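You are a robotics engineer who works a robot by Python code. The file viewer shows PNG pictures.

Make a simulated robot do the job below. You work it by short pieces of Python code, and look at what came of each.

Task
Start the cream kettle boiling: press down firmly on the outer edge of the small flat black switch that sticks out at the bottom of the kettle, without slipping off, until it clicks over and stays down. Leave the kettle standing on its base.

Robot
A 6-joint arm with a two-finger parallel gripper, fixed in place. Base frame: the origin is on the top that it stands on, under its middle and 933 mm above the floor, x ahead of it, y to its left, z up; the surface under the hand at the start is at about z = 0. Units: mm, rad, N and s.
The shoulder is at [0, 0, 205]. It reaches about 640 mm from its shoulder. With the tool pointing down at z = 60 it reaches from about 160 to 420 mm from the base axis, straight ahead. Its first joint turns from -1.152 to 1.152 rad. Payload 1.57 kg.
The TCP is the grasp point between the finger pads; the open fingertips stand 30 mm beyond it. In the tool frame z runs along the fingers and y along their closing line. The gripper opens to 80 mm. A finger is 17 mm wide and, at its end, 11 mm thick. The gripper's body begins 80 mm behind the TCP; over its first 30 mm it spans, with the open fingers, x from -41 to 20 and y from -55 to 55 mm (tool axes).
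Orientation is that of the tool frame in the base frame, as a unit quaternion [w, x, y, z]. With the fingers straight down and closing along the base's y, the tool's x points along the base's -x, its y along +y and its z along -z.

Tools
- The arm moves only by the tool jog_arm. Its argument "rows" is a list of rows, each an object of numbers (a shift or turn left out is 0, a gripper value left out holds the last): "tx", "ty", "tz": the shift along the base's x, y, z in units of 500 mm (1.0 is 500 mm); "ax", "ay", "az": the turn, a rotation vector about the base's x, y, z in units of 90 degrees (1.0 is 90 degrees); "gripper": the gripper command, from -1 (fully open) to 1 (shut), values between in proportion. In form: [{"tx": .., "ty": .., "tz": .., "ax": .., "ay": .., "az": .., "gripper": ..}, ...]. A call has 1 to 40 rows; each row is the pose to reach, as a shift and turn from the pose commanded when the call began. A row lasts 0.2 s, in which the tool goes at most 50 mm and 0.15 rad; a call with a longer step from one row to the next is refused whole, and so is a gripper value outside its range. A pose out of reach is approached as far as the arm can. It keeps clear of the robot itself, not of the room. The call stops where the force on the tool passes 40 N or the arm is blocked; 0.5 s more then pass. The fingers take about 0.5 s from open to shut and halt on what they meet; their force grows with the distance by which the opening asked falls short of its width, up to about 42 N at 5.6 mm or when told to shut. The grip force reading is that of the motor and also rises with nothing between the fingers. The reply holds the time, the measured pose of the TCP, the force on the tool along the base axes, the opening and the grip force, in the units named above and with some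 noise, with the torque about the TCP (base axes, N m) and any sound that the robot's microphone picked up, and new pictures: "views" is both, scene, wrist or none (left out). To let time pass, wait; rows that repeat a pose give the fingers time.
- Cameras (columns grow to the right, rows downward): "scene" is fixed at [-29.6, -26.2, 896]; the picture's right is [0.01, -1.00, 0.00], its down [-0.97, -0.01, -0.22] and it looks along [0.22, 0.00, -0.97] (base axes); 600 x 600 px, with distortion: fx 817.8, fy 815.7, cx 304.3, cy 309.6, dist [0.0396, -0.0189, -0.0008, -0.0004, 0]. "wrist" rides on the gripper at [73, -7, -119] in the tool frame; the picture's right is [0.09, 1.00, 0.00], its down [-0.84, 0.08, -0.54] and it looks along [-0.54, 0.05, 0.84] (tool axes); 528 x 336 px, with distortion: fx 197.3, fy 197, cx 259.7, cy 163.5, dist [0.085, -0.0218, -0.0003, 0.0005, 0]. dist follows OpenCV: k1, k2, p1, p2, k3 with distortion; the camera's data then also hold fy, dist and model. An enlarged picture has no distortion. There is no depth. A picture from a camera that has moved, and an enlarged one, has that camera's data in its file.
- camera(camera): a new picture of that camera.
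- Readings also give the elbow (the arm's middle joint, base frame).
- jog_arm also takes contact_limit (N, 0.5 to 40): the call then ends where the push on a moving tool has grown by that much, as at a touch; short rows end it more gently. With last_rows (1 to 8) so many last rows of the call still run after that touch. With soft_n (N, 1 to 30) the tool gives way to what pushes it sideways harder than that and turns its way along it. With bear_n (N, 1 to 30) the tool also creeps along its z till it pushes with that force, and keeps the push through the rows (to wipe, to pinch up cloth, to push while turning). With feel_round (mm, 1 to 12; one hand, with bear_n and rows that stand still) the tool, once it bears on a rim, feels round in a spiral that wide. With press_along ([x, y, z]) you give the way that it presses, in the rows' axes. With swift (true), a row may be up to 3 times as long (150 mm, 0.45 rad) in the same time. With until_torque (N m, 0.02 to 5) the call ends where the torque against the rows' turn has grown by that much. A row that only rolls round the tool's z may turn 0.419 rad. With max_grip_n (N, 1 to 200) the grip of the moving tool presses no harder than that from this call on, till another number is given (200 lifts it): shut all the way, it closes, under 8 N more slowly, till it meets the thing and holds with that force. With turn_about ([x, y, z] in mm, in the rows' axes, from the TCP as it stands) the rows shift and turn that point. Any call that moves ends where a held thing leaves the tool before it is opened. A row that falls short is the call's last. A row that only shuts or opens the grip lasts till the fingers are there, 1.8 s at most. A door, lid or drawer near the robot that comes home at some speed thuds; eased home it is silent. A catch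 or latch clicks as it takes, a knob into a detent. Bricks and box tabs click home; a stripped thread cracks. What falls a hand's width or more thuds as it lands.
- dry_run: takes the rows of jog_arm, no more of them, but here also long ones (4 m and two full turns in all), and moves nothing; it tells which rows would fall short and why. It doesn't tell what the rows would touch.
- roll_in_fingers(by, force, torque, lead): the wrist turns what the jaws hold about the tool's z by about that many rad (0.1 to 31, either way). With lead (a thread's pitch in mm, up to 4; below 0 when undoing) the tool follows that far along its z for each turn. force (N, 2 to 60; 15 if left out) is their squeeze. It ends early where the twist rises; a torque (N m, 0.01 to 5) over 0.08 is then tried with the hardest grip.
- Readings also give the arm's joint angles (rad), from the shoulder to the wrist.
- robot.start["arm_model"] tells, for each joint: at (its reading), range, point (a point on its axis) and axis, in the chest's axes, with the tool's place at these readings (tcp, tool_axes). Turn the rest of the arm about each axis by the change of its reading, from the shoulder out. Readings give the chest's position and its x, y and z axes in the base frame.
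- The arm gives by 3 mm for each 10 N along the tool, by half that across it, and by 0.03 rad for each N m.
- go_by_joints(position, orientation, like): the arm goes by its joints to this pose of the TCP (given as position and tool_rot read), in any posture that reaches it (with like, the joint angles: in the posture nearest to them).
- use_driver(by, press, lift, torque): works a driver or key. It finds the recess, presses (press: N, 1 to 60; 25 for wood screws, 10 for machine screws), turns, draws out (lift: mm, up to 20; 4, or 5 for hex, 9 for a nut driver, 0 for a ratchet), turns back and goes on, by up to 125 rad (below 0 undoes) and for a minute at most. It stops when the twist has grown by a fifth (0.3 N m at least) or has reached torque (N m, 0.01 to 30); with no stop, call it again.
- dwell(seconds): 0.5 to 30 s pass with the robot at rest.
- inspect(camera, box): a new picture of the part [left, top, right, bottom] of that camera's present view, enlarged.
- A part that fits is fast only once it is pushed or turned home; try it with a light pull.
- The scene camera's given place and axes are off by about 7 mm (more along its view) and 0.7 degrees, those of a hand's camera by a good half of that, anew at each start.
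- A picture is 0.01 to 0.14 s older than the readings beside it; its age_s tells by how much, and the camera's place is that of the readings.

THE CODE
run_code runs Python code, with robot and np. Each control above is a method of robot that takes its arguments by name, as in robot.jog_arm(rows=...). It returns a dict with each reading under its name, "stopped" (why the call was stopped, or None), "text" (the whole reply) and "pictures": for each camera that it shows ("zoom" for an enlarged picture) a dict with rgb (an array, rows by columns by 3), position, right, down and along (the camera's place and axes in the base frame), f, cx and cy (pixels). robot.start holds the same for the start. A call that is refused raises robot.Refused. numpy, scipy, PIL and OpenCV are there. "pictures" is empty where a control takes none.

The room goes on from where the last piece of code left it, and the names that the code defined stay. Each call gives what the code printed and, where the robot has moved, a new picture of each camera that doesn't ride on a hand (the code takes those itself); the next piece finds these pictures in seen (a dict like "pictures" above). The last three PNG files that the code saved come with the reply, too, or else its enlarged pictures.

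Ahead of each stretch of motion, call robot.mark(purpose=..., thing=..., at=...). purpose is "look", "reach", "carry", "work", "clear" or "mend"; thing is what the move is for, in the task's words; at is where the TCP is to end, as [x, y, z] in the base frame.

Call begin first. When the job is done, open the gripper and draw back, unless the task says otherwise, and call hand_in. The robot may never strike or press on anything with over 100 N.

Request:
begin()

```text
The code runs in /workdir/runs/start0.
time_s: 0.0
position: [190.4, -128.6, 271.9]
tool_rot: [0.002, -0.001, 1.0, 0.001]
wrist_force: [0.4, 0.9, 0.0]
wrist_torque: [-0.01, 0.04, -0.04]
finger_gap: 79.9
finger_force: 0.0
joint angles: [0.419, 0.07, 0.0, 1.328, 0.003, 1.742, -0.419]
elbow: [35.0, -18.4, 431.9]
chest position: [-0.9, -0.2, 205.5]
chest axes: [[1.0, 0.0, 0.0], [0.0, 1.0, 0.0], [0.0, 0.0, 1.0]]
at 0 s; pictures: scene
```

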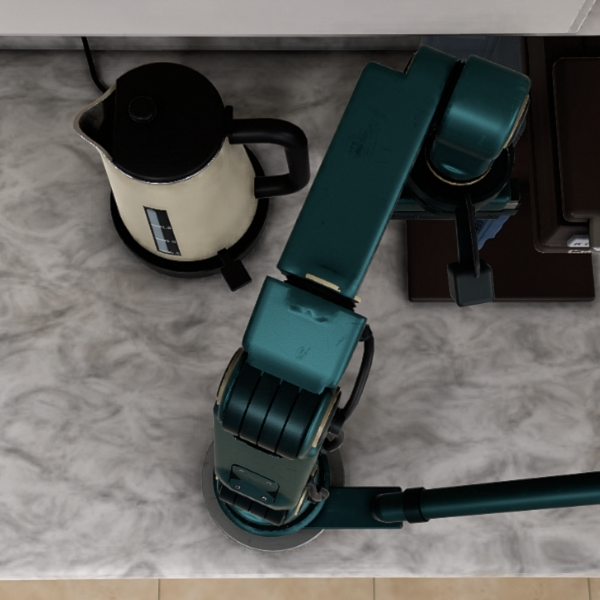

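```python
from PIL import Image
print(robot.start.keys())
print(robot.start['arm_model'])
r=robot.inspect(camera='scene',box=[180,210,290,320])
Image.fromarray(r['pictures']['zoom']['rgb']).save('z1.png')
print({k:v for k,v in r['pictures']['zoom'].items() if k!='rgb'})
z1=r['pictures']['zoom']
r=robot.inspect(camera='scene',box=[50,30,340,320])
Image.fromarray(r['pictures']['zoom']['rgb']).save('z2.png')
z2=r['pictures']['zoom']
r=robot.camera(camera='wrist')
w0=r['pictures']['wrist']
print({k:v for k,v in w0.items() if k!='rgb'})
Image.fromarray(w0['rgb']).resize((1056,672),Image.LANCZOS).save('w0.png')
print({k:v for k,v in robot.start['pictures']['scene'].items() if k!='rgb'})
```

```text
dict_keys(['stopped', 'text', 'time_s', 'position', 'tool_rot', 'wrist_force', 'wrist_torque', 'finger_gap', 'finger_force', 'joint angles', 'elbow', 'chest position', 'chest axes', 'pictures', 'arm_model'])
{'at': [0.41888, 0.06946, 0.0, 1.32767, 0.00262, 1.74236, -0.41958], 'range': [[-1.11701, 1.11701], [-1.46608, 2.05949], [0.0, 0.0], [0.03491, 2.56563], [-2.86234, 2.86234], [-2.00713, 2.00713], [-3.00197, 3.00197]], 'point': [[0.0, 0.0, -105.0], [0.0, 0.0, 0.0], [4.3, -1.9, 67.9], [35.8, -15.9, 224.6], [87.7, -39.1, 258.4], [189.5, -128.6, 281.0], [189.7, -128.5, 222.0]], 'axis': [[0.0, 0.0, -1.0], [0.4068, 0.9135, 0.0], [0.0, 0.0, 0.0], [0.4068, 0.9135, 0.0], [0.8998, -0.4007, 0.1727], [0.4064, 0.9137, 0.0026], [0.0029, 0.0016, -1.0]], 'slides': [False, False, False, False, False, False, False], 'tcp': [190.1, -128.3, 67.0], 'tool_axes': [[-1.0, -0.0012, -0.0029], [-0.0012, 1.0, 0.0016], [0.0029, 0.0016, -1.0]]}
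{'position': array([-29.6, -26.2, 896. ]), 'right': array([ 0.0082, -1.    ,  0.    ]), 'down': array([-0.975 , -0.008 , -0.2222]), 'along': array([ 0.2222,  0.0018, -0.975 ]), 'f': 4451.0, 'cx': 676.5, 'cy': 543.0, 'age_s': 0.05}
{'position': array([ 117.1, -135.6,  391. ]), 'right': array([-9.290e-02,  9.956e-01,  9.000e-04]), 'down': array([0.834 , 0.0774, 0.5464]), 'along': array([ 0.5439,  0.0516, -0.8375]), 'f': 197.3, 'cx': 259.7, 'cy': 163.5, 'fy': 197.0, 'dist': array([ 0.085 , -0.0218, -0.0003,  0.0005,  0.    ]), 'model': 'radial', 'age_s': 0.041}
{'position': array([-29.6, -26.2, 896. ]), 'right': array([ 0.0082, -1.    ,  0.    ]), 'down': array([-0.975 , -0.008 , -0.2222]), 'along': array([ 0.2222,  0.0018, -0.975 ]), 'f': 817.8, 'cx': 304.3, 'cy': 309.6, 'fy': 815.7, 'dist': array([ 0.0396, -0.0189, -0.0008, -0.0004,  0.    ]), 'model': 'radial', 'age_s': 0.05}
at 0 s; pictures: z1.png, z2.png, w0.png
```

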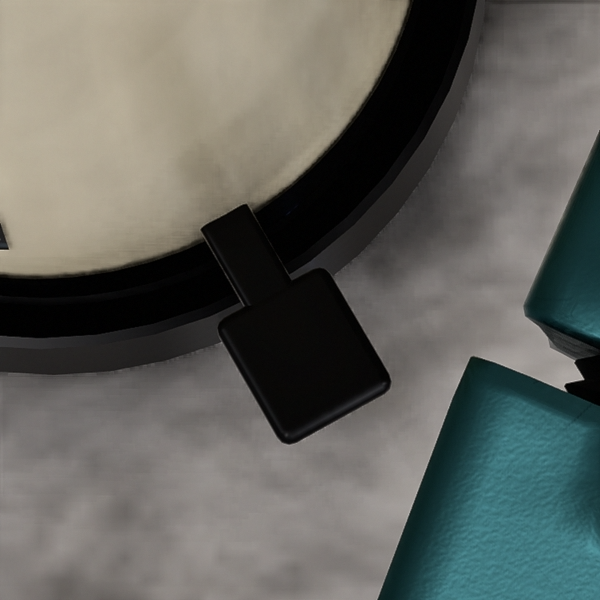

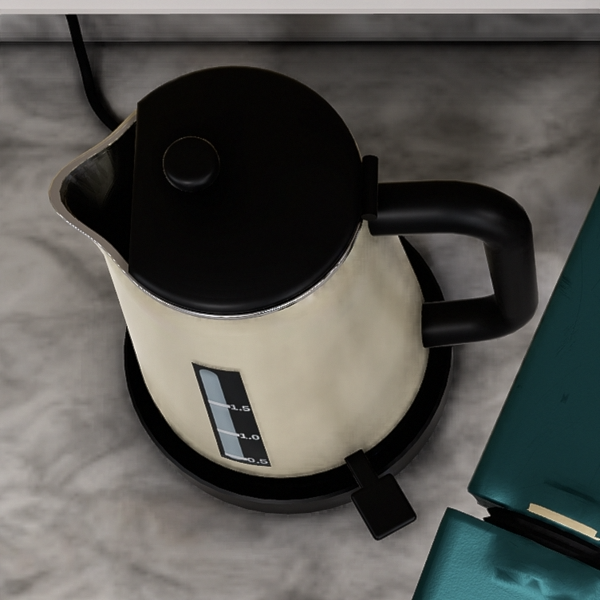

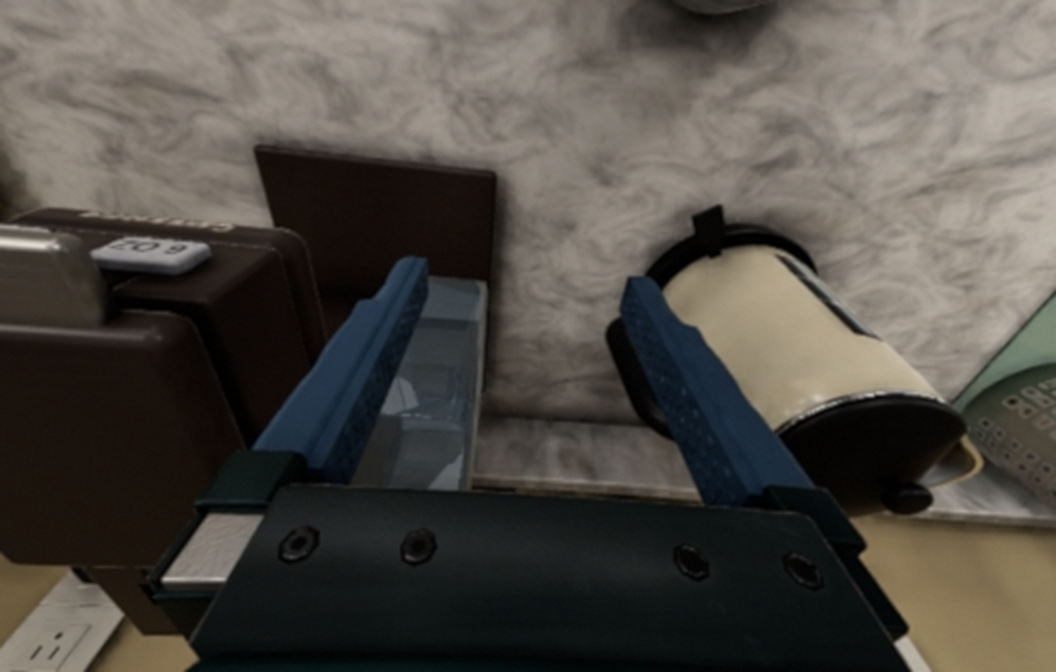

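```python
r=robot.inspect(camera='wrist',box=[325,90,385,150])
zw=r['pictures']['zoom']
print({k:v for k,v in zw.items() if k!='rgb'}, zw['rgb'].shape)
def gam(a,g=0.5): return (255*(a/255.)**g).astype(np.uint8)
Image.fromarray(gam(zw['rgb'],0.6)).save('zw.png')
Image.fromarray(gam(z1['rgb'],0.5)).save('z1g.png')
r=robot.inspect(camera='wrist',box=[290,80,500,290])
zw2=r['pictures']['zoom']
Image.fromarray(gam(zw2['rgb'],0.7)).save('zw2.png')
print({k:v for k,v in zw2.items() if k!='rgb'}, zw2['rgb'].shape)
```

```text
{'position': array([ 117.1, -135.6,  391. ]), 'right': array([-9.290e-02,  9.956e-01,  9.000e-04]), 'down': array([0.834 , 0.0774, 0.5464]), 'along': array([ 0.5439,  0.0516, -0.8375]), 'f': 1118.4, 'cx': -262.3, 'cy': 408.9, 'age_s': 0.041} (335, 528, 3)
{'position': array([ 117.1, -135.6,  391. ]), 'right': array([-9.290e-02,  9.956e-01,  9.000e-04]), 'down': array([0.834 , 0.0774, 0.5464]), 'along': array([ 0.5439,  0.0516, -0.8375]), 'f': 321.9, 'cx': 100.8, 'cy': 134.2, 'age_s': 0.041} (335, 528, 3)
at 0 s; pictures: zw.png, z1g.png, zw2.png
```

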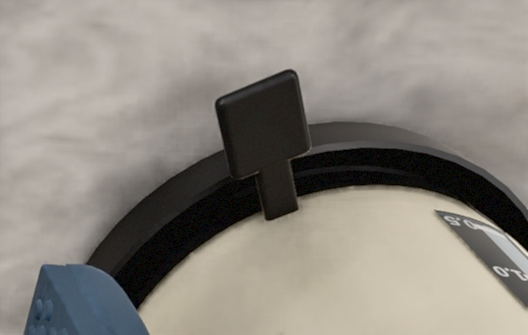

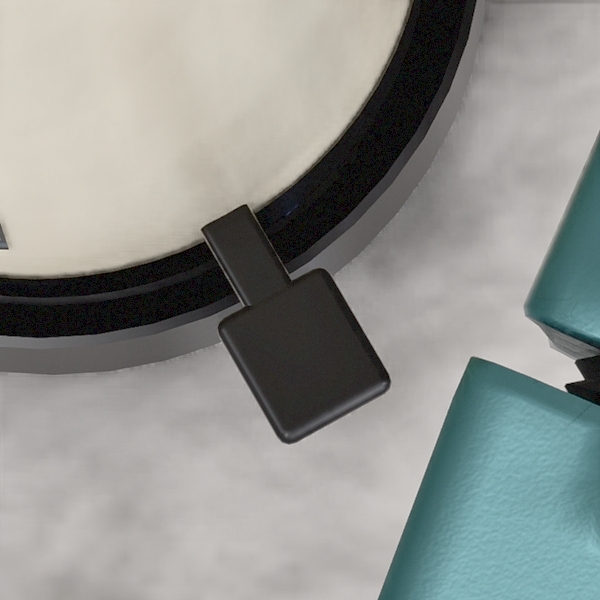

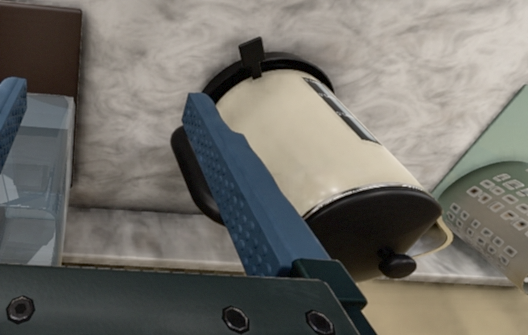

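```python
import cv2
def ray(c,u,v):
    if 'dist' in c:
        K=np.array([[c['f'],0,c['cx']],[0,c.get('fy',c['f']),c['cy']],[0,0,1]])
        x,y=cv2.undistortPoints(np.array([[[u,v]]],float),K,np.array(c['dist']))[0,0]
    else:
        x=(u-c['cx'])/c['f'];y=(v-c['cy'])/c['f']
    d=np.array(c['along'])+x*np.array(c['right'])+y*np.array(c['down'])
    return np.array(c['position']),d/np.linalg.norm(d)
def tri(*rs):
    A=np.zeros((3,3));b=np.zeros(3)
    for p,d in rs:
        M=np.eye(3)-np.outer(d,d);A+=M;b+=M@p
    X=np.linalg.solve(A,b)
    return X,[round(float(np.linalg.norm(np.cross(X-p,d))),1) for p,d in rs]
def atz(c,u,v,z):
    p,d=ray(c,u,v);return p+d*(z-p[2])/d[2]
def proj(c,X):
    v=np.array(X)-c['position'];z=v@c['along']
    return np.array([c['cx']+c['f']*(v@c['right'])/z,c['cy']+c['f']*(v@c['down'])/z])
np.set_printoptions(precision=1,suppress=True)
pairs={'outer +y':((285,446),(295,67)),'outer -y':((394,386),(214,99)),'inner +y':((216,322),(312,151)),'inner -y':((325,265),(231,181)),'stem +y':((202,228),(298,210)),'stem -y':((247,204),(266,221))}
for k,(a,b) in pairs.items(): print(k,*tri(ray(z1,*a),ray(zw,*b)))
print('knob',tri(ray(z2,191,160),ray(zw2,399,266)))
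for z in (0,20,40):
    print(z,[atz(z2,u,v,z) for u,v in [(124,365),(290,513),(453,360)]])
for z in (180,200,220):
    print(z,[atz(z2,u,v,z) for u,v in [(235,66),(235,319),(363,190),(500,190),(535,240)]])
```

```text
outer +y [197.3  55.   23.4] [8.4, 8.4]
outer -y [210.3  32.9  22.7] [8.3, 8.3]
inner +y [222.   68.4  29.4] [8.8, 8.8]
inner -y [235.   46.2  27.9] [9.2, 9.2]
stem +y [241.7  71.   31.2] [9.3, 9.3]
stem -y [246.9  61.8  31. ] [9.2, 9.2]
knob (array([307.1, 114.5, 238.3]), [7.4, 7.4])
0 [array([294.7, 200.4,   0. ]), array([210.1, 104.5,  -0. ]), array([299.2,  16.9,   0. ])]
20 [array([287.5, 195.4,  20. ]), array([204.7, 101.6,  20. ]), array([291.9,  16. ,  20. ])]
40 [array([280.3, 190.3,  40. ]), array([199.4,  98.7,  40. ]), array([284.5,  15. ,  40. ])]
180 [array([376.7, 112.2, 180. ]), array([251.8, 106.4, 180. ]), array([314.9,  50.8, 180. ]), array([315.4, -11.7, 180. ]), array([291. , -27.9, 180. ])]
200 [array([365.4, 108.3, 200. ]), array([243.9, 102.7, 200. ]), array([305.2,  48.7, 200. ]), array([305.7, -12.1, 200. ]), array([282. , -27.8, 200. ])]
220 [array([354. , 104.5, 220. ]), array([236.1,  99. , 220. ]), array([295.6,  46.5, 220. ]), array([296.1, -12.5, 220. ]), array([273. , -27.8, 220. ])]
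at 0 s; pictures: none, as the robot has not moved
```

```python
from scipy.spatial.transform import Rotation as Rot
def q2R(q): return Rot.from_quat([q[1],q[2],q[3],q[0]])
def Rtool(yaw,tilt):
    yaw,tilt=np.radians([yaw,tilt])
    u=np.array([np.cos(yaw),np.sin(yaw),0]);z=np.sin(tilt)*u-np.cos(tilt)*np.array([0,0,1.]);y=np.array([-u[1],u[0],0])
    return Rot.from_matrix(np.c_[np.cross(y,z),y,z])
def row(d,rv=(0,0,0),g=None):
    o=dict(tx=d[0]/500,ty=d[1]/500,tz=d[2]/500,ax=rv[0]/(np.pi/2),ay=rv[1]/(np.pi/2),az=rv[2]/(np.pi/2))
    o={k:float(v) for k,v in o.items()}
    if g is not None:o['gripper']=float(g)
    return o
P0=np.array(robot.start['position']);R0=q2R(robot.start['tool_rot'])
for tilt in (6,10,14):
    Rt=Rtool(28,tilt);zt=Rt.as_matrix()[:,2]
    rv=(Rt*R0.inv()).as_rotvec()
    rows=[row(np.array(t)-30*zt-P0,rv) for t in [(208,36,120),(218,42,60),(218,42,28),(218,42,12)]]
    print(tilt,robot.dry_run(rows=rows)['text'])
r=robot.inspect(camera='scene',box=[180,390,370,580]);zb=r['pictures']['zoom']
im=gam(zb['rgb'],0.7).copy()
for R_ in (77,):
    for a in np.linspace(0,2*np.pi,60):
        p=proj(zb,[R_*np.cos(a),R_*np.sin(a),0]);cv2.circle(im,(int(p[0]),int(p[1])),1,(255,0,0),-1)
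Image.fromarray(im).save('zb.png')
r=robot.inspect(camera='wrist',box=[170,100,370,227]);zf=r['pictures']['zoom']
im=cv2.resize(gam(zf['rgb'],0.6),None,fx=2,fy=2,interpolation=cv2.INTER_CUBIC)
for s in (-1,1):
    for x in (-8.5,8.5):
        for y in (40,51):
            p=2*proj(zf,P0+R0.apply([x,s*y,30]));cv2.circle(im,(int(p[0]),int(p[1])),2,(255,0,0),-1)
Image.fromarray(im).save('zf.png')
```

```text
6 every row is in reach
10 every row is in reach
14 every row is in reach
at 0 s; pictures: scene, zb.png, zf.png
```

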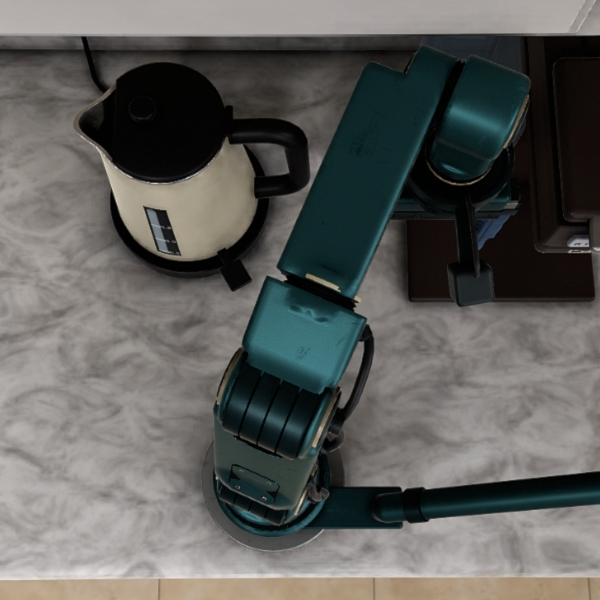

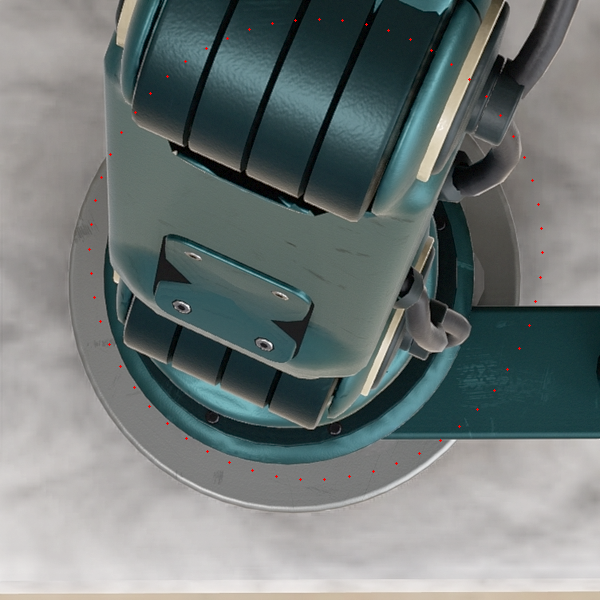

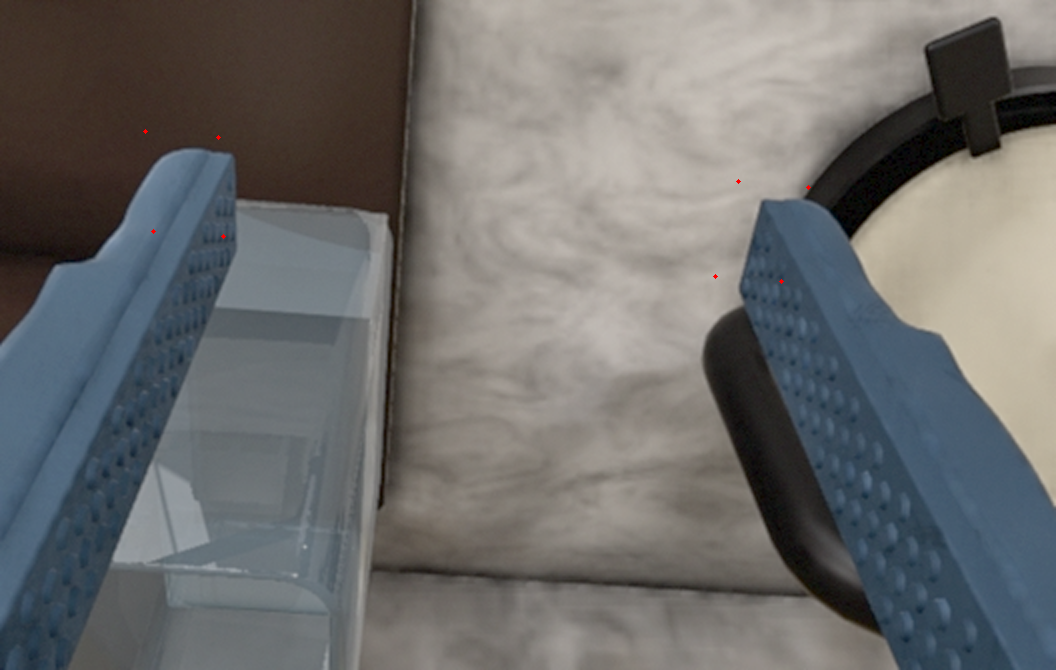

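```python
Rt=Rtool(28,10);zt=Rt.as_matrix()[:,2]
rv=(Rt*R0.inv()).as_rotvec()
P1=np.array([205,34,115.])-30*zt
C=np.array([188,10,255.])
N=11;rows=[]
for i in range(1,N+1):
    t=i/N;s=3*t*t-2*t**3
    p=(1-s)**2*P0+2*s*(1-s)*C+s*s*P1
    rows.append(row(p-P0,rv*s,min(1,-1+2*t*1.4)))
robot.mark(purpose='reach',thing='kettle switch',at=[float(v) for v in P1])
r1=robot.jog_arm(rows=rows,views='wrist')
print(r1['text'],P1)
w1=r1['pictures']['wrist']
Image.fromarray(gam(w1['rgb'],0.7)).resize((1056,672),Image.LANCZOS).save('w1.png')
c=proj(w1,[225,45,28]);print(c)
zw1=robot.inspect(camera='wrist',box=[int(c[0]-55),int(c[1]-30),int(c[0]+55),int(c[1]+40)])['pictures']['zoom']
Image.fromarray(gam(zw1['rgb'],0.55)).resize((1056,670),Image.LANCZOS).save('zw1.png')
```

```text
time_s: 2.7
position: [200.6, 32.4, 143.0]
tool_rot: [0.083, -0.239, 0.967, 0.02]
wrist_force: [-0.1, -0.1, 0.7]
wrist_torque: [-0.02, -0.02, 0.02]
finger_gap: 0.2
finger_force: 32.3
joint angles: [-0.335, -0.164, 0.0, 2.265, 0.031, 0.871, -0.166]
elbow: [-13.1, -5.0, 430.6]
joints allow a turn about the tool's z of: [3.142, -2.793]
chest position: [-0.9, -0.2, 205.5]
chest axes: [[1.0, 0.0, 0.0], [0.0, 1.0, 0.0], [0.0, 0.0, 1.0]] [200.4  31.6 144.5]
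[258.3 114.7]
at 3 s; pictures: scene, w1.png, zw1.png
```

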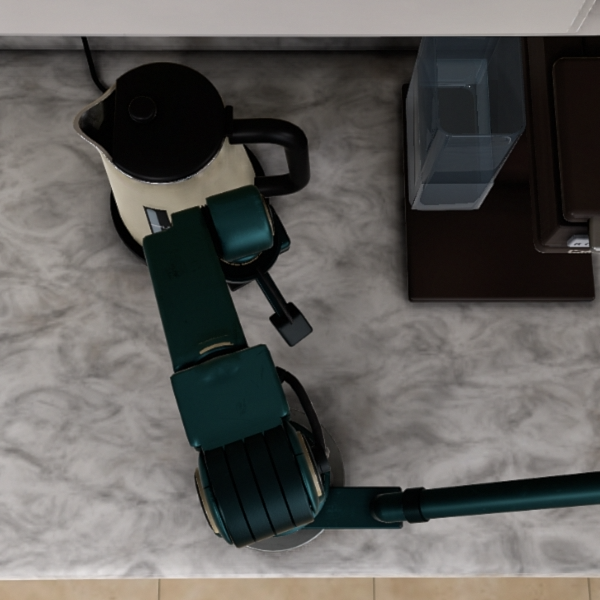

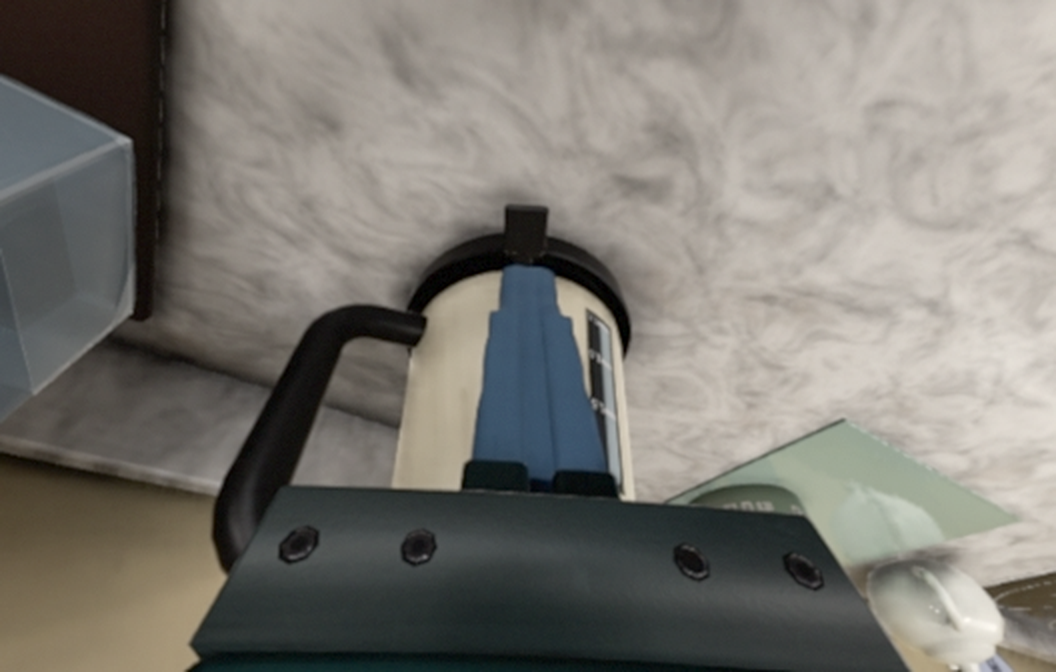

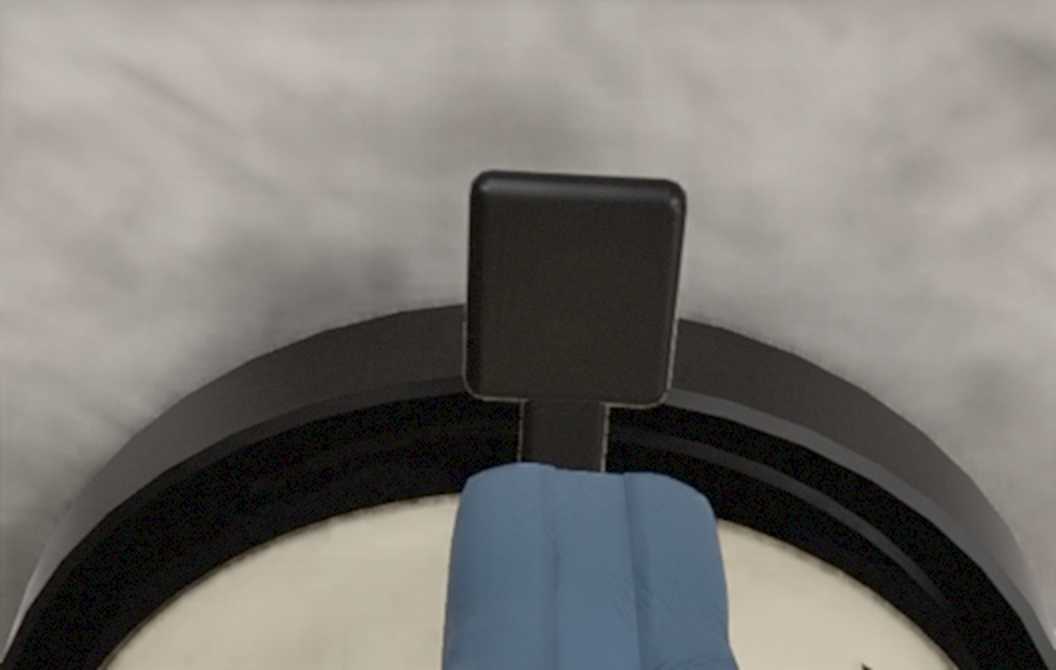

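```python
from scipy.optimize import least_squares
s0=robot.start['pictures']['scene'];s1=seen['scene']
def projN(c,X):
    v=X-c['position'];z=v@c['along'];x=v@c['right']/z;y=v@c['down']/z
    if 'dist' in c:
        k1,k2,p1,p2,_=c['dist'];r2=x*x+y*y;f=1+k1*r2+k2*r2*r2
        x,y=x*f+2*p1*x*y+p2*(r2+2*x*x),y*f+p1*(r2+2*y*y)+2*p2*x*y
    return np.stack([c['cx']+c['f']*x,c['cy']+c.get('fy',c['f'])*y],-1)
xs=np.arange(400,-50,-1.);ys=np.arange(350,-350,-1.)
G=np.stack([*np.meshgrid(xs,ys,indexing='ij'),np.zeros((len(xs),len(ys)))],-1)
def ortho(c):
    uv=projN(c,G).astype(np.float32)
    return cv2.remap(cv2.cvtColor(c['rgb'],cv2.COLOR_RGB2GRAY),uv[...,0],uv[...,1],cv2.INTER_CUBIC)
O={k:ortho(c) for k,c in dict(s0=s0,s1=s1,w0=w0,w1=w1).items()}
Image.fromarray(np.vstack([np.hstack([O['s0'],O['s1']]),np.hstack([O['w0'],O['w1']])])).save('o.png')
cams=dict(s0=s0,s1=s1,w0=w0,w1=w1)
def hp(a): a=a.astype(np.float32);return cv2.GaussianBlur(a,(0,0),1.5)-cv2.GaussianBlur(a,(0,0),8)
def match(a,b):
    A,B=hp(O[a]),hp(O[b]);out=[];h=20;S=26
    for i in range(h+S,len(xs)-h-S,20):
        for j in range(h+S,len(ys)-h-S,20):
            if O[a][i-h-6:i+h+7,j-h-6:j+h+7].min()<70: continue
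            m=cv2.matchTemplate(B[i-h-S:i+h+S+1,j-h-S:j+h+S+1],A[i-h:i+h+1,j-h:j+h+1],cv2.TM_CCOEFF_NORMED)
            ii,jj=np.unravel_index(m.argmax(),m.shape)
            if m.max()<0.8 or not(0<ii<2*S and 0<jj<2*S):continue
            di=ii-S+0.5*(m[ii-1,jj]-m[ii+1,jj])/(m[ii-1,jj]-2*m[ii,jj]+m[ii+1,jj])
            dj=jj-S+0.5*(m[ii,jj-1]-m[ii,jj+1])/(m[ii,jj-1]-2*m[ii,jj]+m[ii,jj+1])
            out.append((a,projN(cams[a],G[i,j]),b,projN(cams[b],G[i,j]-[di,dj,0]),(di,dj)))
    print(a,b,len(out),np.median([o[4] for o in out],0) if out else None)
    return out
M=match('w0','w1')+match('s0','w0')+match('s1','w0')+match('s0','w1')+match('s1','w1')
poses=dict(w0=(P0,R0),w1=(np.array(r1['position']),q2R(r1['tool_rot'])))
def corr(name,rr,x):
    p,d=rr
    if name[0]=='s': return p+x[0:3],Rot.from_rotvec(x[3:6]).apply(d)
    R=poses[name][1];k=12+6*int(name[1]);
    return p+R.apply(x[6:9])+x[k:k+3],Rot.from_rotvec(R.apply(x[9:12])+x[k+3:k+6]).apply(d)
obs={'outer +y':[('s0',ray(z1,285,446)),('w0',ray(zw,295,67)),('w1',ray(zw1,688/2,180/2))],
'outer -y':[('s0',ray(z1,394,386)),('w0',ray(zw,214,99)),('w1',ray(zw1,471/2,169/2))],
'inner +y':[('s0',ray(z1,216,322)),('w0',ray(zw,312,151)),('w1',ray(zw1,670/2,407/2))],
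'inner -y':[('s0',ray(z1,325,265)),('w0',ray(zw,231,181)),('w1',ray(zw1,464/2,398/2))],
'stem +y':[('s0',ray(z1,202,228)),('w0',ray(zw,298,210))],'stem -y':[('s0',ray(z1,247,204)),('w0',ray(zw,266,221))]}
known=[('s0',ray(zb,295,283),np.array([0,0,3.]),1.5)]
for (u,v),X in [((234,154),(8.5,-40,30)),((237,247),(-8.5,-40,30)),((762,200),(8.5,40,30)),((740,290),(-8.5,40,30))]:
    known.append(('w0',ray(zf,u/2,v/2),P0+R0.apply(X),1.0))
def solve():
    groups={}
    for a,ua,b,ub,_ in M: groups.setdefault((a,b),[]).append((ray(cams[a],*ua)[1],ray(cams[b],*ub)[1]))
    groups={k:np.array(v) for k,v in groups.items()}
    n=len(poses);sig=np.r_[[5,5,8],[.01]*3,[3]*3,[.007]*3,([.6]*3+[.002]*3)*n,2]
    def res(x):
        o=[x/sig];zt_=x[-1]
        for (a,b),D in groups.items():
            pa,da=corr(a,(cams[a]['position'],D[:,0]),x);pb,db=corr(b,(cams[b]['position'],D[:,1]),x)
            o.append(((pa+da*((zt_-pa[2])/da[:,2:]))-(pb+db*((zt_-pb[2])/db[:,2:])))[:,:2].ravel()/1.0)
        for k,l in obs.items():
            rs=[corr(n_,rr,x) for n_,rr in l];X,_=tri(*rs)
            for p,d in rs:o.append(np.cross(X-p,d)/0.8)
        for n_,rr,X,s in known:
            p,d=corr(n_,rr,x);o.append(np.cross(X-p,d)/s)
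        return np.concatenate(o)
    sol=least_squares(res,np.zeros(len(sig)),x_scale=sig,loss='soft_l1');x=sol.x
    print('scene',x[:3],np.degrees(x[3:6]),'wrist',x[6:9],np.degrees(x[9:12]),'table',x[-1],'rms',np.sqrt(np.mean(sol.fun**2)))
    pts={}
    for k,l in obs.items():
        pts[k],e=tri(*[corr(n_,rr,x) for n_,rr in l]);print(k,pts[k],e)
    for n_,rr,X,s in known:
        p,d=corr(n_,rr,x);print(np.cross(X-p,d))
    return x,pts
x,pts=solve()
```

```text
w0 w1 130 [ 3.2 -2.4]
s0 w0 105 [-17.4   5.4]
s1 w0 127 [-17.1   6.9]
s0 w1 95 [-14.3   2.7]
s1 w1 103 [-14.5   2.7]
scene [ 145.4 -106.5 -508.2] [16.3 17.2  0. ] wrist [ 2.6  2.8 -6.9] [ 2.  -0.4  0.4] table 385.9946002556343 rms 10.416366295952932
outer +y [ 115.7 -132.   386. ] [0.0, 0.0, 0.0]
outer -y [ 115.7 -132.   386. ] [0.1, 0.0, 0.0]
inner +y [ 115.8 -131.9  386. ] [0.1, 0.0, 0.0]
inner -y [ 115.8 -132.   386. ] [0.1, 0.0, 0.0]
stem +y [ 115.8 -132.   386.1] [0.0, 0.0]
stem -y [ 115.8 -132.   386.1] [0.0, 0.0]
[-0.6 -0.6 -0. ]
[ 0.3 -0.5  0.2]
[ 0.1  0.4 -0.1]
[ 0.2 -0.1  0.1]
[0.3 0.9 0.5]
at 3 s; pictures: o.png
```

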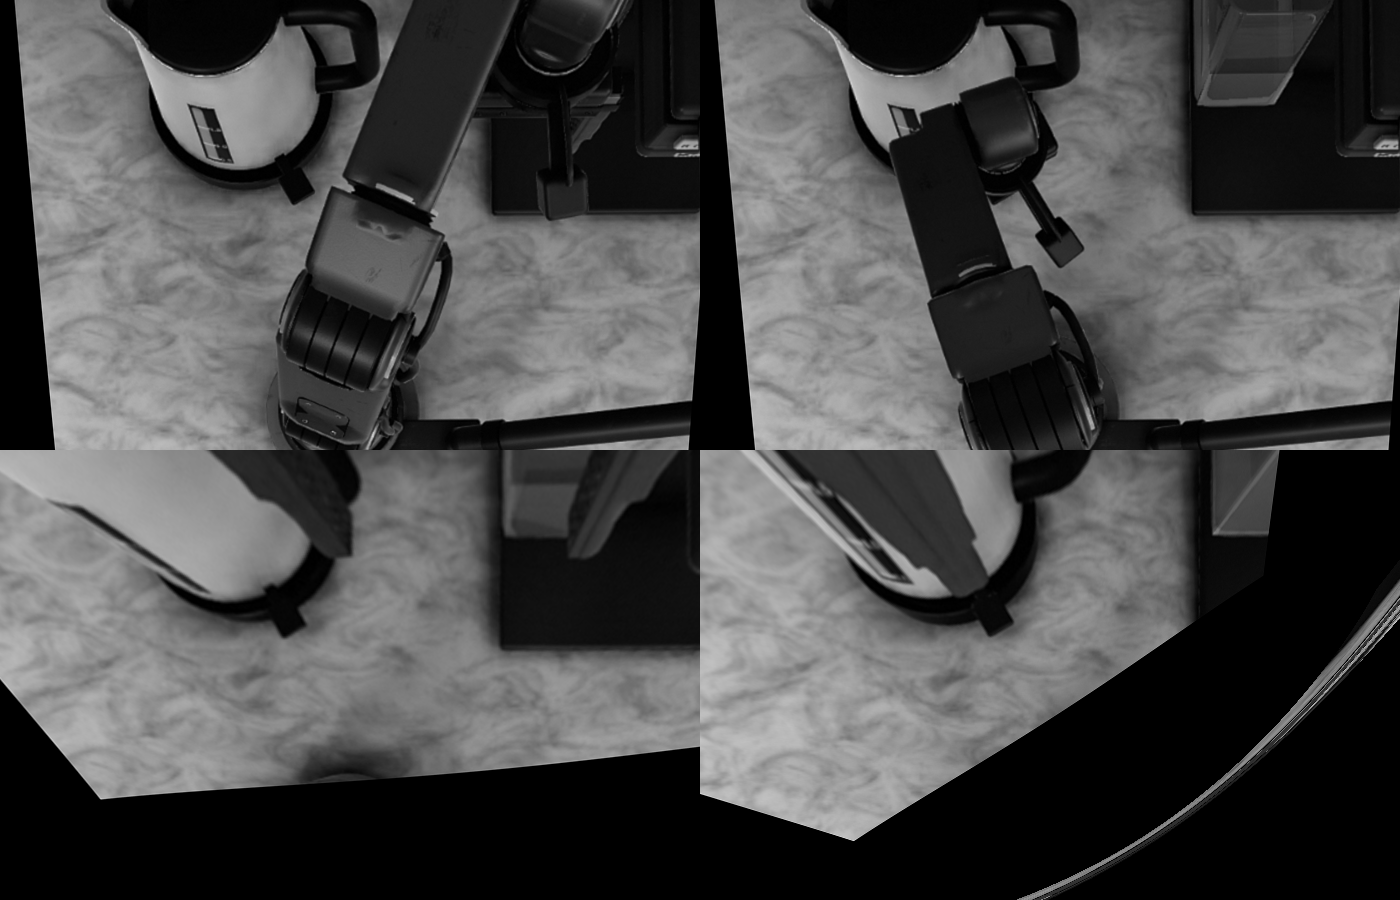

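```python
def solve():
    groups={}
    for a,ua,b,ub,_ in M: groups.setdefault((a,b),[]).append((ray(cams[a],*ua)[1],ray(cams[b],*ub)[1]))
    groups={k:np.array(v) for k,v in groups.items()}
    n=len(poses);sig=np.r_[[5,5,8],[.01]*3,[3]*3,[.007]*3,([.6]*3+[.002]*3)*n,1]
    def res(x,v=False):
        o=[x/sig];zt_=x[-1]
        for (a,b),D in groups.items():
            pa,da=corr(a,(cams[a]['position'],D[:,0]),x);pb,db=corr(b,(cams[b]['position'],D[:,1]),x)
            e=((pa+da*((zt_-pa[2])/da[:,2:]))-(pb+db*((zt_-pb[2])/db[:,2:])))[:,:2].ravel()
            if v: print(a,b,np.median(abs(e)))
            o.append(np.sign(e)*np.sqrt(np.log1p(e*e))*0.7)
        for k,l in obs.items():
            rs=[corr(n_,rr,x) for n_,rr in l];X,_=tri(*rs)
            for p,d in rs:o.append(np.cross(X-p,d)/0.8)
        for n_,rr,X,s in known:
            p,d=corr(n_,rr,x);o.append(np.cross(X-p,d)/s)
        return np.concatenate(o)
    sol=least_squares(res,np.zeros(len(sig)),x_scale=sig);x=sol.x;res(x,True)
    print('scene',x[:3],np.degrees(x[3:6]),'wrist',x[6:9],np.degrees(x[9:12]),'table',x[-1],'poses',x[12:-1]/sig[12:-1])
    pts={}
    for k,l in obs.items():
        pts[k],e=tri(*[corr(n_,rr,x) for n_,rr in l]);print(k,pts[k],e)
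    for n_,rr,X,s in known:
        p,d=corr(n_,rr,x);print(np.cross(X-p,d))
    return x,pts
x,pts=solve()
P,R=poses['w1']
for u,v in [(555,467),(625,474),(465,480),(712,500)]:
    p,d=corr('w1',ray(zw1,u/2,v/2),x);p=R.inv().apply(p-P);d=R.inv().apply(d);print('tip',p+d*(30-p[2])/d[2])
```

```text
w0 w1 0.10351253424173024
s0 w0 0.12063887056811495
s1 w0 0.12351338544557677
s0 w1 0.11386081997650876
s1 w1 0.1367139528102861
scene [ 3.7 -2.8  5.7] [-0.3 -0.5 -0.5] wrist [ 1.2 -4.1  0.9] [-0.1  0.1 -0.1] table -0.5017764960128837 poses [-0.   1.  -0.3  0.2  0.4  0.2  0.5 -1.2  0.3  0.1 -0.3 -0.1]
outer +y [198.6  44.6  39.7] [0.2, 0.6, 0.5]
outer -y [211.1  23.   39.2] [0.2, 0.4, 0.3]
inner +y [223.6  59.1  41.7] [0.5, 0.8, 1.0]
inner -y [236.6  37.3  40.5] [0.7, 0.7, 0.7]
stem +y [243.8  61.8  42. ] [0.6, 0.6]
stem -y [249.   52.9  41.4] [0.5, 0.5]
[-1.   0.8 -0. ]
[-0.5 -0.3 -0.2]
[-0.5  0.6 -0.4]
[ 0.8 -0.4  0.2]
[1.  0.3 0.7]
tip [ 9.2 -3.3 30. ]
tip [ 9.1  2.7 30. ]
tip [  7.3 -10.7  30. ]
tip [ 7.4 10.4 30. ]
at 3 s; pictures: none, as the robot has not moved
```

```python
E=(pts['outer +y']+pts['outer -y'])/2;I=(pts['inner +y']+pts['inner -y'])/2
u=I-E;u[2]=0;u/=np.linalg.norm(u);U=u
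tip=E+7.5*U;tip[2]=55
P2=tip-30*zt
rows=[];N=5
for i in range(1,N+1):
    t=i/N;s=3*t*t-2*t**3;rows.append(row((P2-P1)*s))
robot.mark(purpose='reach',thing='kettle switch',at=[float(v) for v in P2])
r2=robot.jog_arm(rows=rows,views='wrist');print(r2['text'],P2)
w2=r2['pictures']['wrist']
Image.fromarray(gam(w2['rgb'],0.7)).resize((1056,672),Image.LANCZOS).save('w2.png')
zw3=robot.inspect(camera='wrist',box=[195,95,335,184])['pictures']['zoom']
Image.fromarray(gam(zw3['rgb'],0.55)).resize((1056,670),Image.LANCZOS).save('zw3.png')
print('tip',np.array(r2['position'])+q2R(r2['tool_rot']).apply([0,0,30]))
```

```text
time_s: 4.3
position: [208.3, 36.3, 85.8]
tool_rot: [0.083, -0.243, 0.966, 0.021]
wrist_force: [-0.1, -0.4, 0.1]
wrist_torque: [0.0, -0.01, 0.04]
finger_gap: 0.2
finger_force: 32.5
joint angles: [-0.339, 0.038, 0.0, 2.412, 0.051, 0.522, -0.194]
elbow: [30.5, 11.5, 432.7]
joints allow a turn about the tool's z of: [3.142, -2.793]
chest position: [-0.9, -0.2, 205.5]
chest axes: [[1.0, 0.0, 0.0], [0.0, 1.0, 0.0], [0.0, 0.0, 1.0]] [206.8  35.1  84.5]
tip [212.8  38.7  56.2]
at 4 s; pictures: scene, w2.png, zw3.png
```

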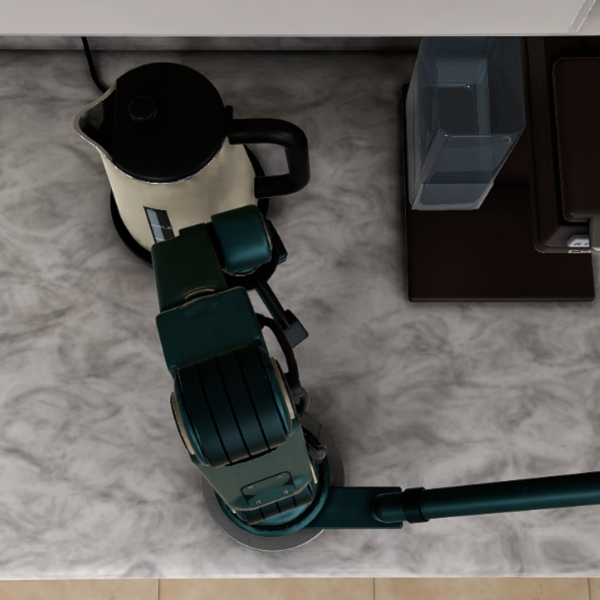

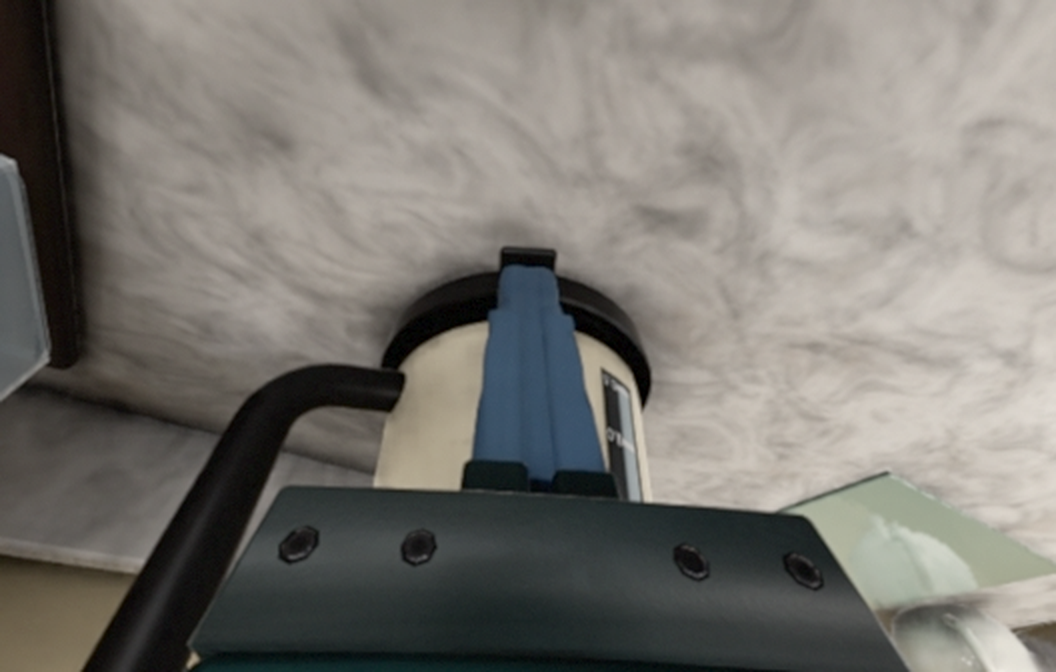

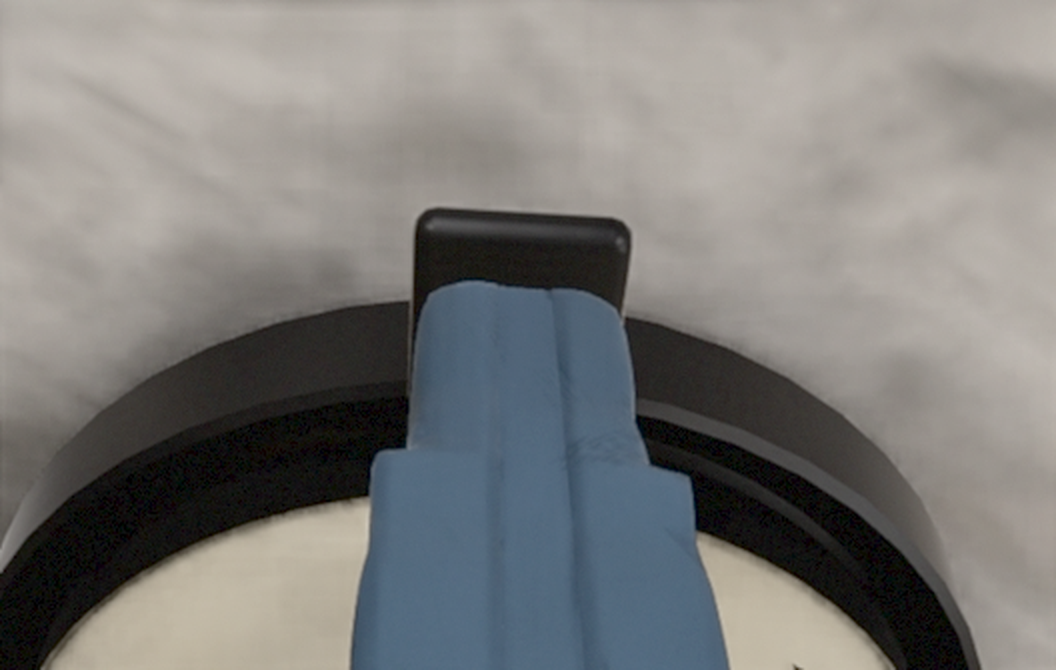

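```python
ds=[4,8,11]+list(np.arange(12.5,30,1.5))
rows=[row([0,0,-d]) for d in ds]
robot.mark(purpose='work',thing='kettle switch',at=[float(v) for v in P2+[0,0,-ds[-1]]])
r3=robot.jog_arm(rows=rows,contact_limit=12,views='wrist');print(r3['text'])
def wshow(r,n):
    Image.fromarray(gam(r['pictures']['wrist']['rgb'],0.7)).resize((1056,672),Image.LANCZOS).save(f'w{n}.png')
    z=robot.inspect(camera='wrist',box=[195,95,335,184])['pictures']['zoom']
    Image.fromarray(gam(z['rgb'],0.55)).resize((1056,670),Image.LANCZOS).save(f'zz{n}.png')
    print('tip',np.array(r['position'])+q2R(r['tool_rot']).apply([0,0,30]))
    return z
zw4=wshow(r3,3)
```

```text
time_s: 8.1
position: [206.4, 35.6, 59.2]
tool_rot: [0.083, -0.242, 0.967, 0.021]
wrist_force: [0.4, 0.5, 0.8]
wrist_torque: [0.02, -0.03, -0.01]
finger_gap: 0.2
finger_force: 33.1
joint angles: [-0.337, 0.14, 0.0, 2.473, 0.072, 0.361, -0.218]
elbow: [52.2, 19.1, 427.0]
joints allow a turn about the tool's z of: [3.142, -2.793]
chest position: [-0.9, -0.2, 205.5]
chest axes: [[1.0, 0.0, 0.0], [0.0, 1.0, 0.0], [0.0, 0.0, 1.0]]
heard: click
stopped in row 15: the force on the tool changed by as much as was asked; the commanded pose now lies on the row's line, as far along as the tool got
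tip [210.9  38.   29.6]
at 8 s; pictures: scene, w3.png, zz3.png
```

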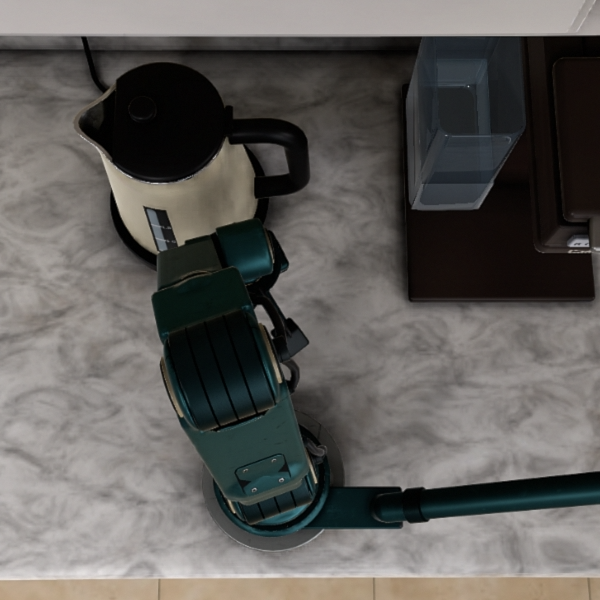

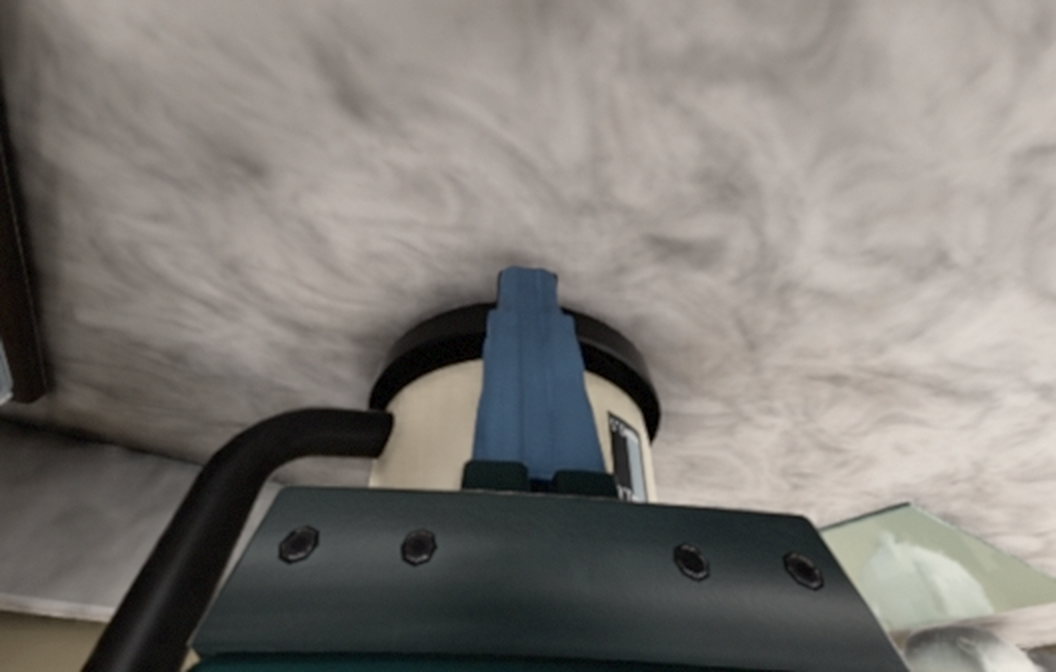

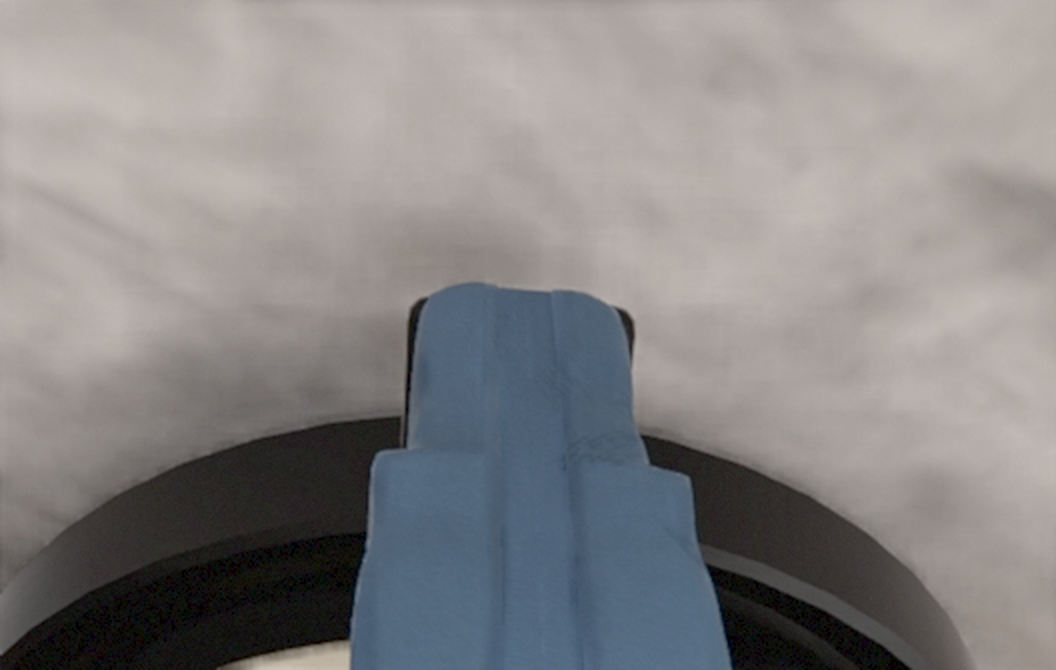

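```python
P3=np.array(r3['position']);P4=np.array([183,0,170.]);C=P3+[-4,-2,75]
N=8;rows=[]
for i in range(1,N+1):
    t=i/N;s=3*t*t-2*t**3
    p=(1-s)**2*P3+2*s*(1-s)*C+s*s*P4
    rows.append(row(p-P3,g=float(np.clip(1-2*(i-2)/4,-1,1))))
print(robot.dry_run(rows=rows)['text'])
robot.mark(purpose='clear',thing='kettle switch',at=[float(v) for v in P4])
r4=robot.jog_arm(rows=rows,views='wrist');print(r4['text'])
w4=r4['pictures']['wrist']
Image.fromarray(gam(w4['rgb'],0.7)).resize((1056,672),Image.LANCZOS).save('w4.png')
c=proj(w4,[228,48,35])
zw5=robot.inspect(camera='wrist',box=[int(c[0]-55),int(c[1]-30),int(c[0]+55),int(c[1]+40)])['pictures']['zoom']
im=cv2.resize(gam(zw5['rgb'],0.55),None,fx=2,fy=2,interpolation=cv2.INTER_CUBIC)
R=q2R(r4['tool_rot']);dR=Rot.from_rotvec(R.apply(x[9:12]))
cc=dict(zw5);cc['position']=zw5['position']+R.apply(x[6:9])
for k in ('right','down','along'):cc[k]=dR.apply(zw5[k])
for k,X in pts.items():
    p=2*proj(cc,X);cv2.circle(im,(int(p[0]),int(p[1])),3,(255,0,0),-1)
Image.fromarray(im).save('zw5.png')
```

```text
every row is in reach
time_s: 10.1
position: [182.5, 1.8, 171.5]
tool_rot: [0.085, -0.242, 0.966, 0.021]
wrist_force: [-0.3, 0.0, -0.4]
wrist_torque: [0.01, 0.03, 0.01]
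finger_gap: 80.0
finger_force: 0.1
joint angles: [-0.161, -0.291, 0.0, 2.217, 0.065, 1.052, -0.358]
elbow: [-43.8, -6.1, 428.0]
joints allow a turn about the tool's z of: [3.316, -2.618]
chest position: [-0.9, -0.2, 205.5]
chest axes: [[1.0, 0.0, 0.0], [0.0, 1.0, 0.0], [0.0, 0.0, 1.0]]
at 10 s; pictures: scene, w4.png, zw5.png
```

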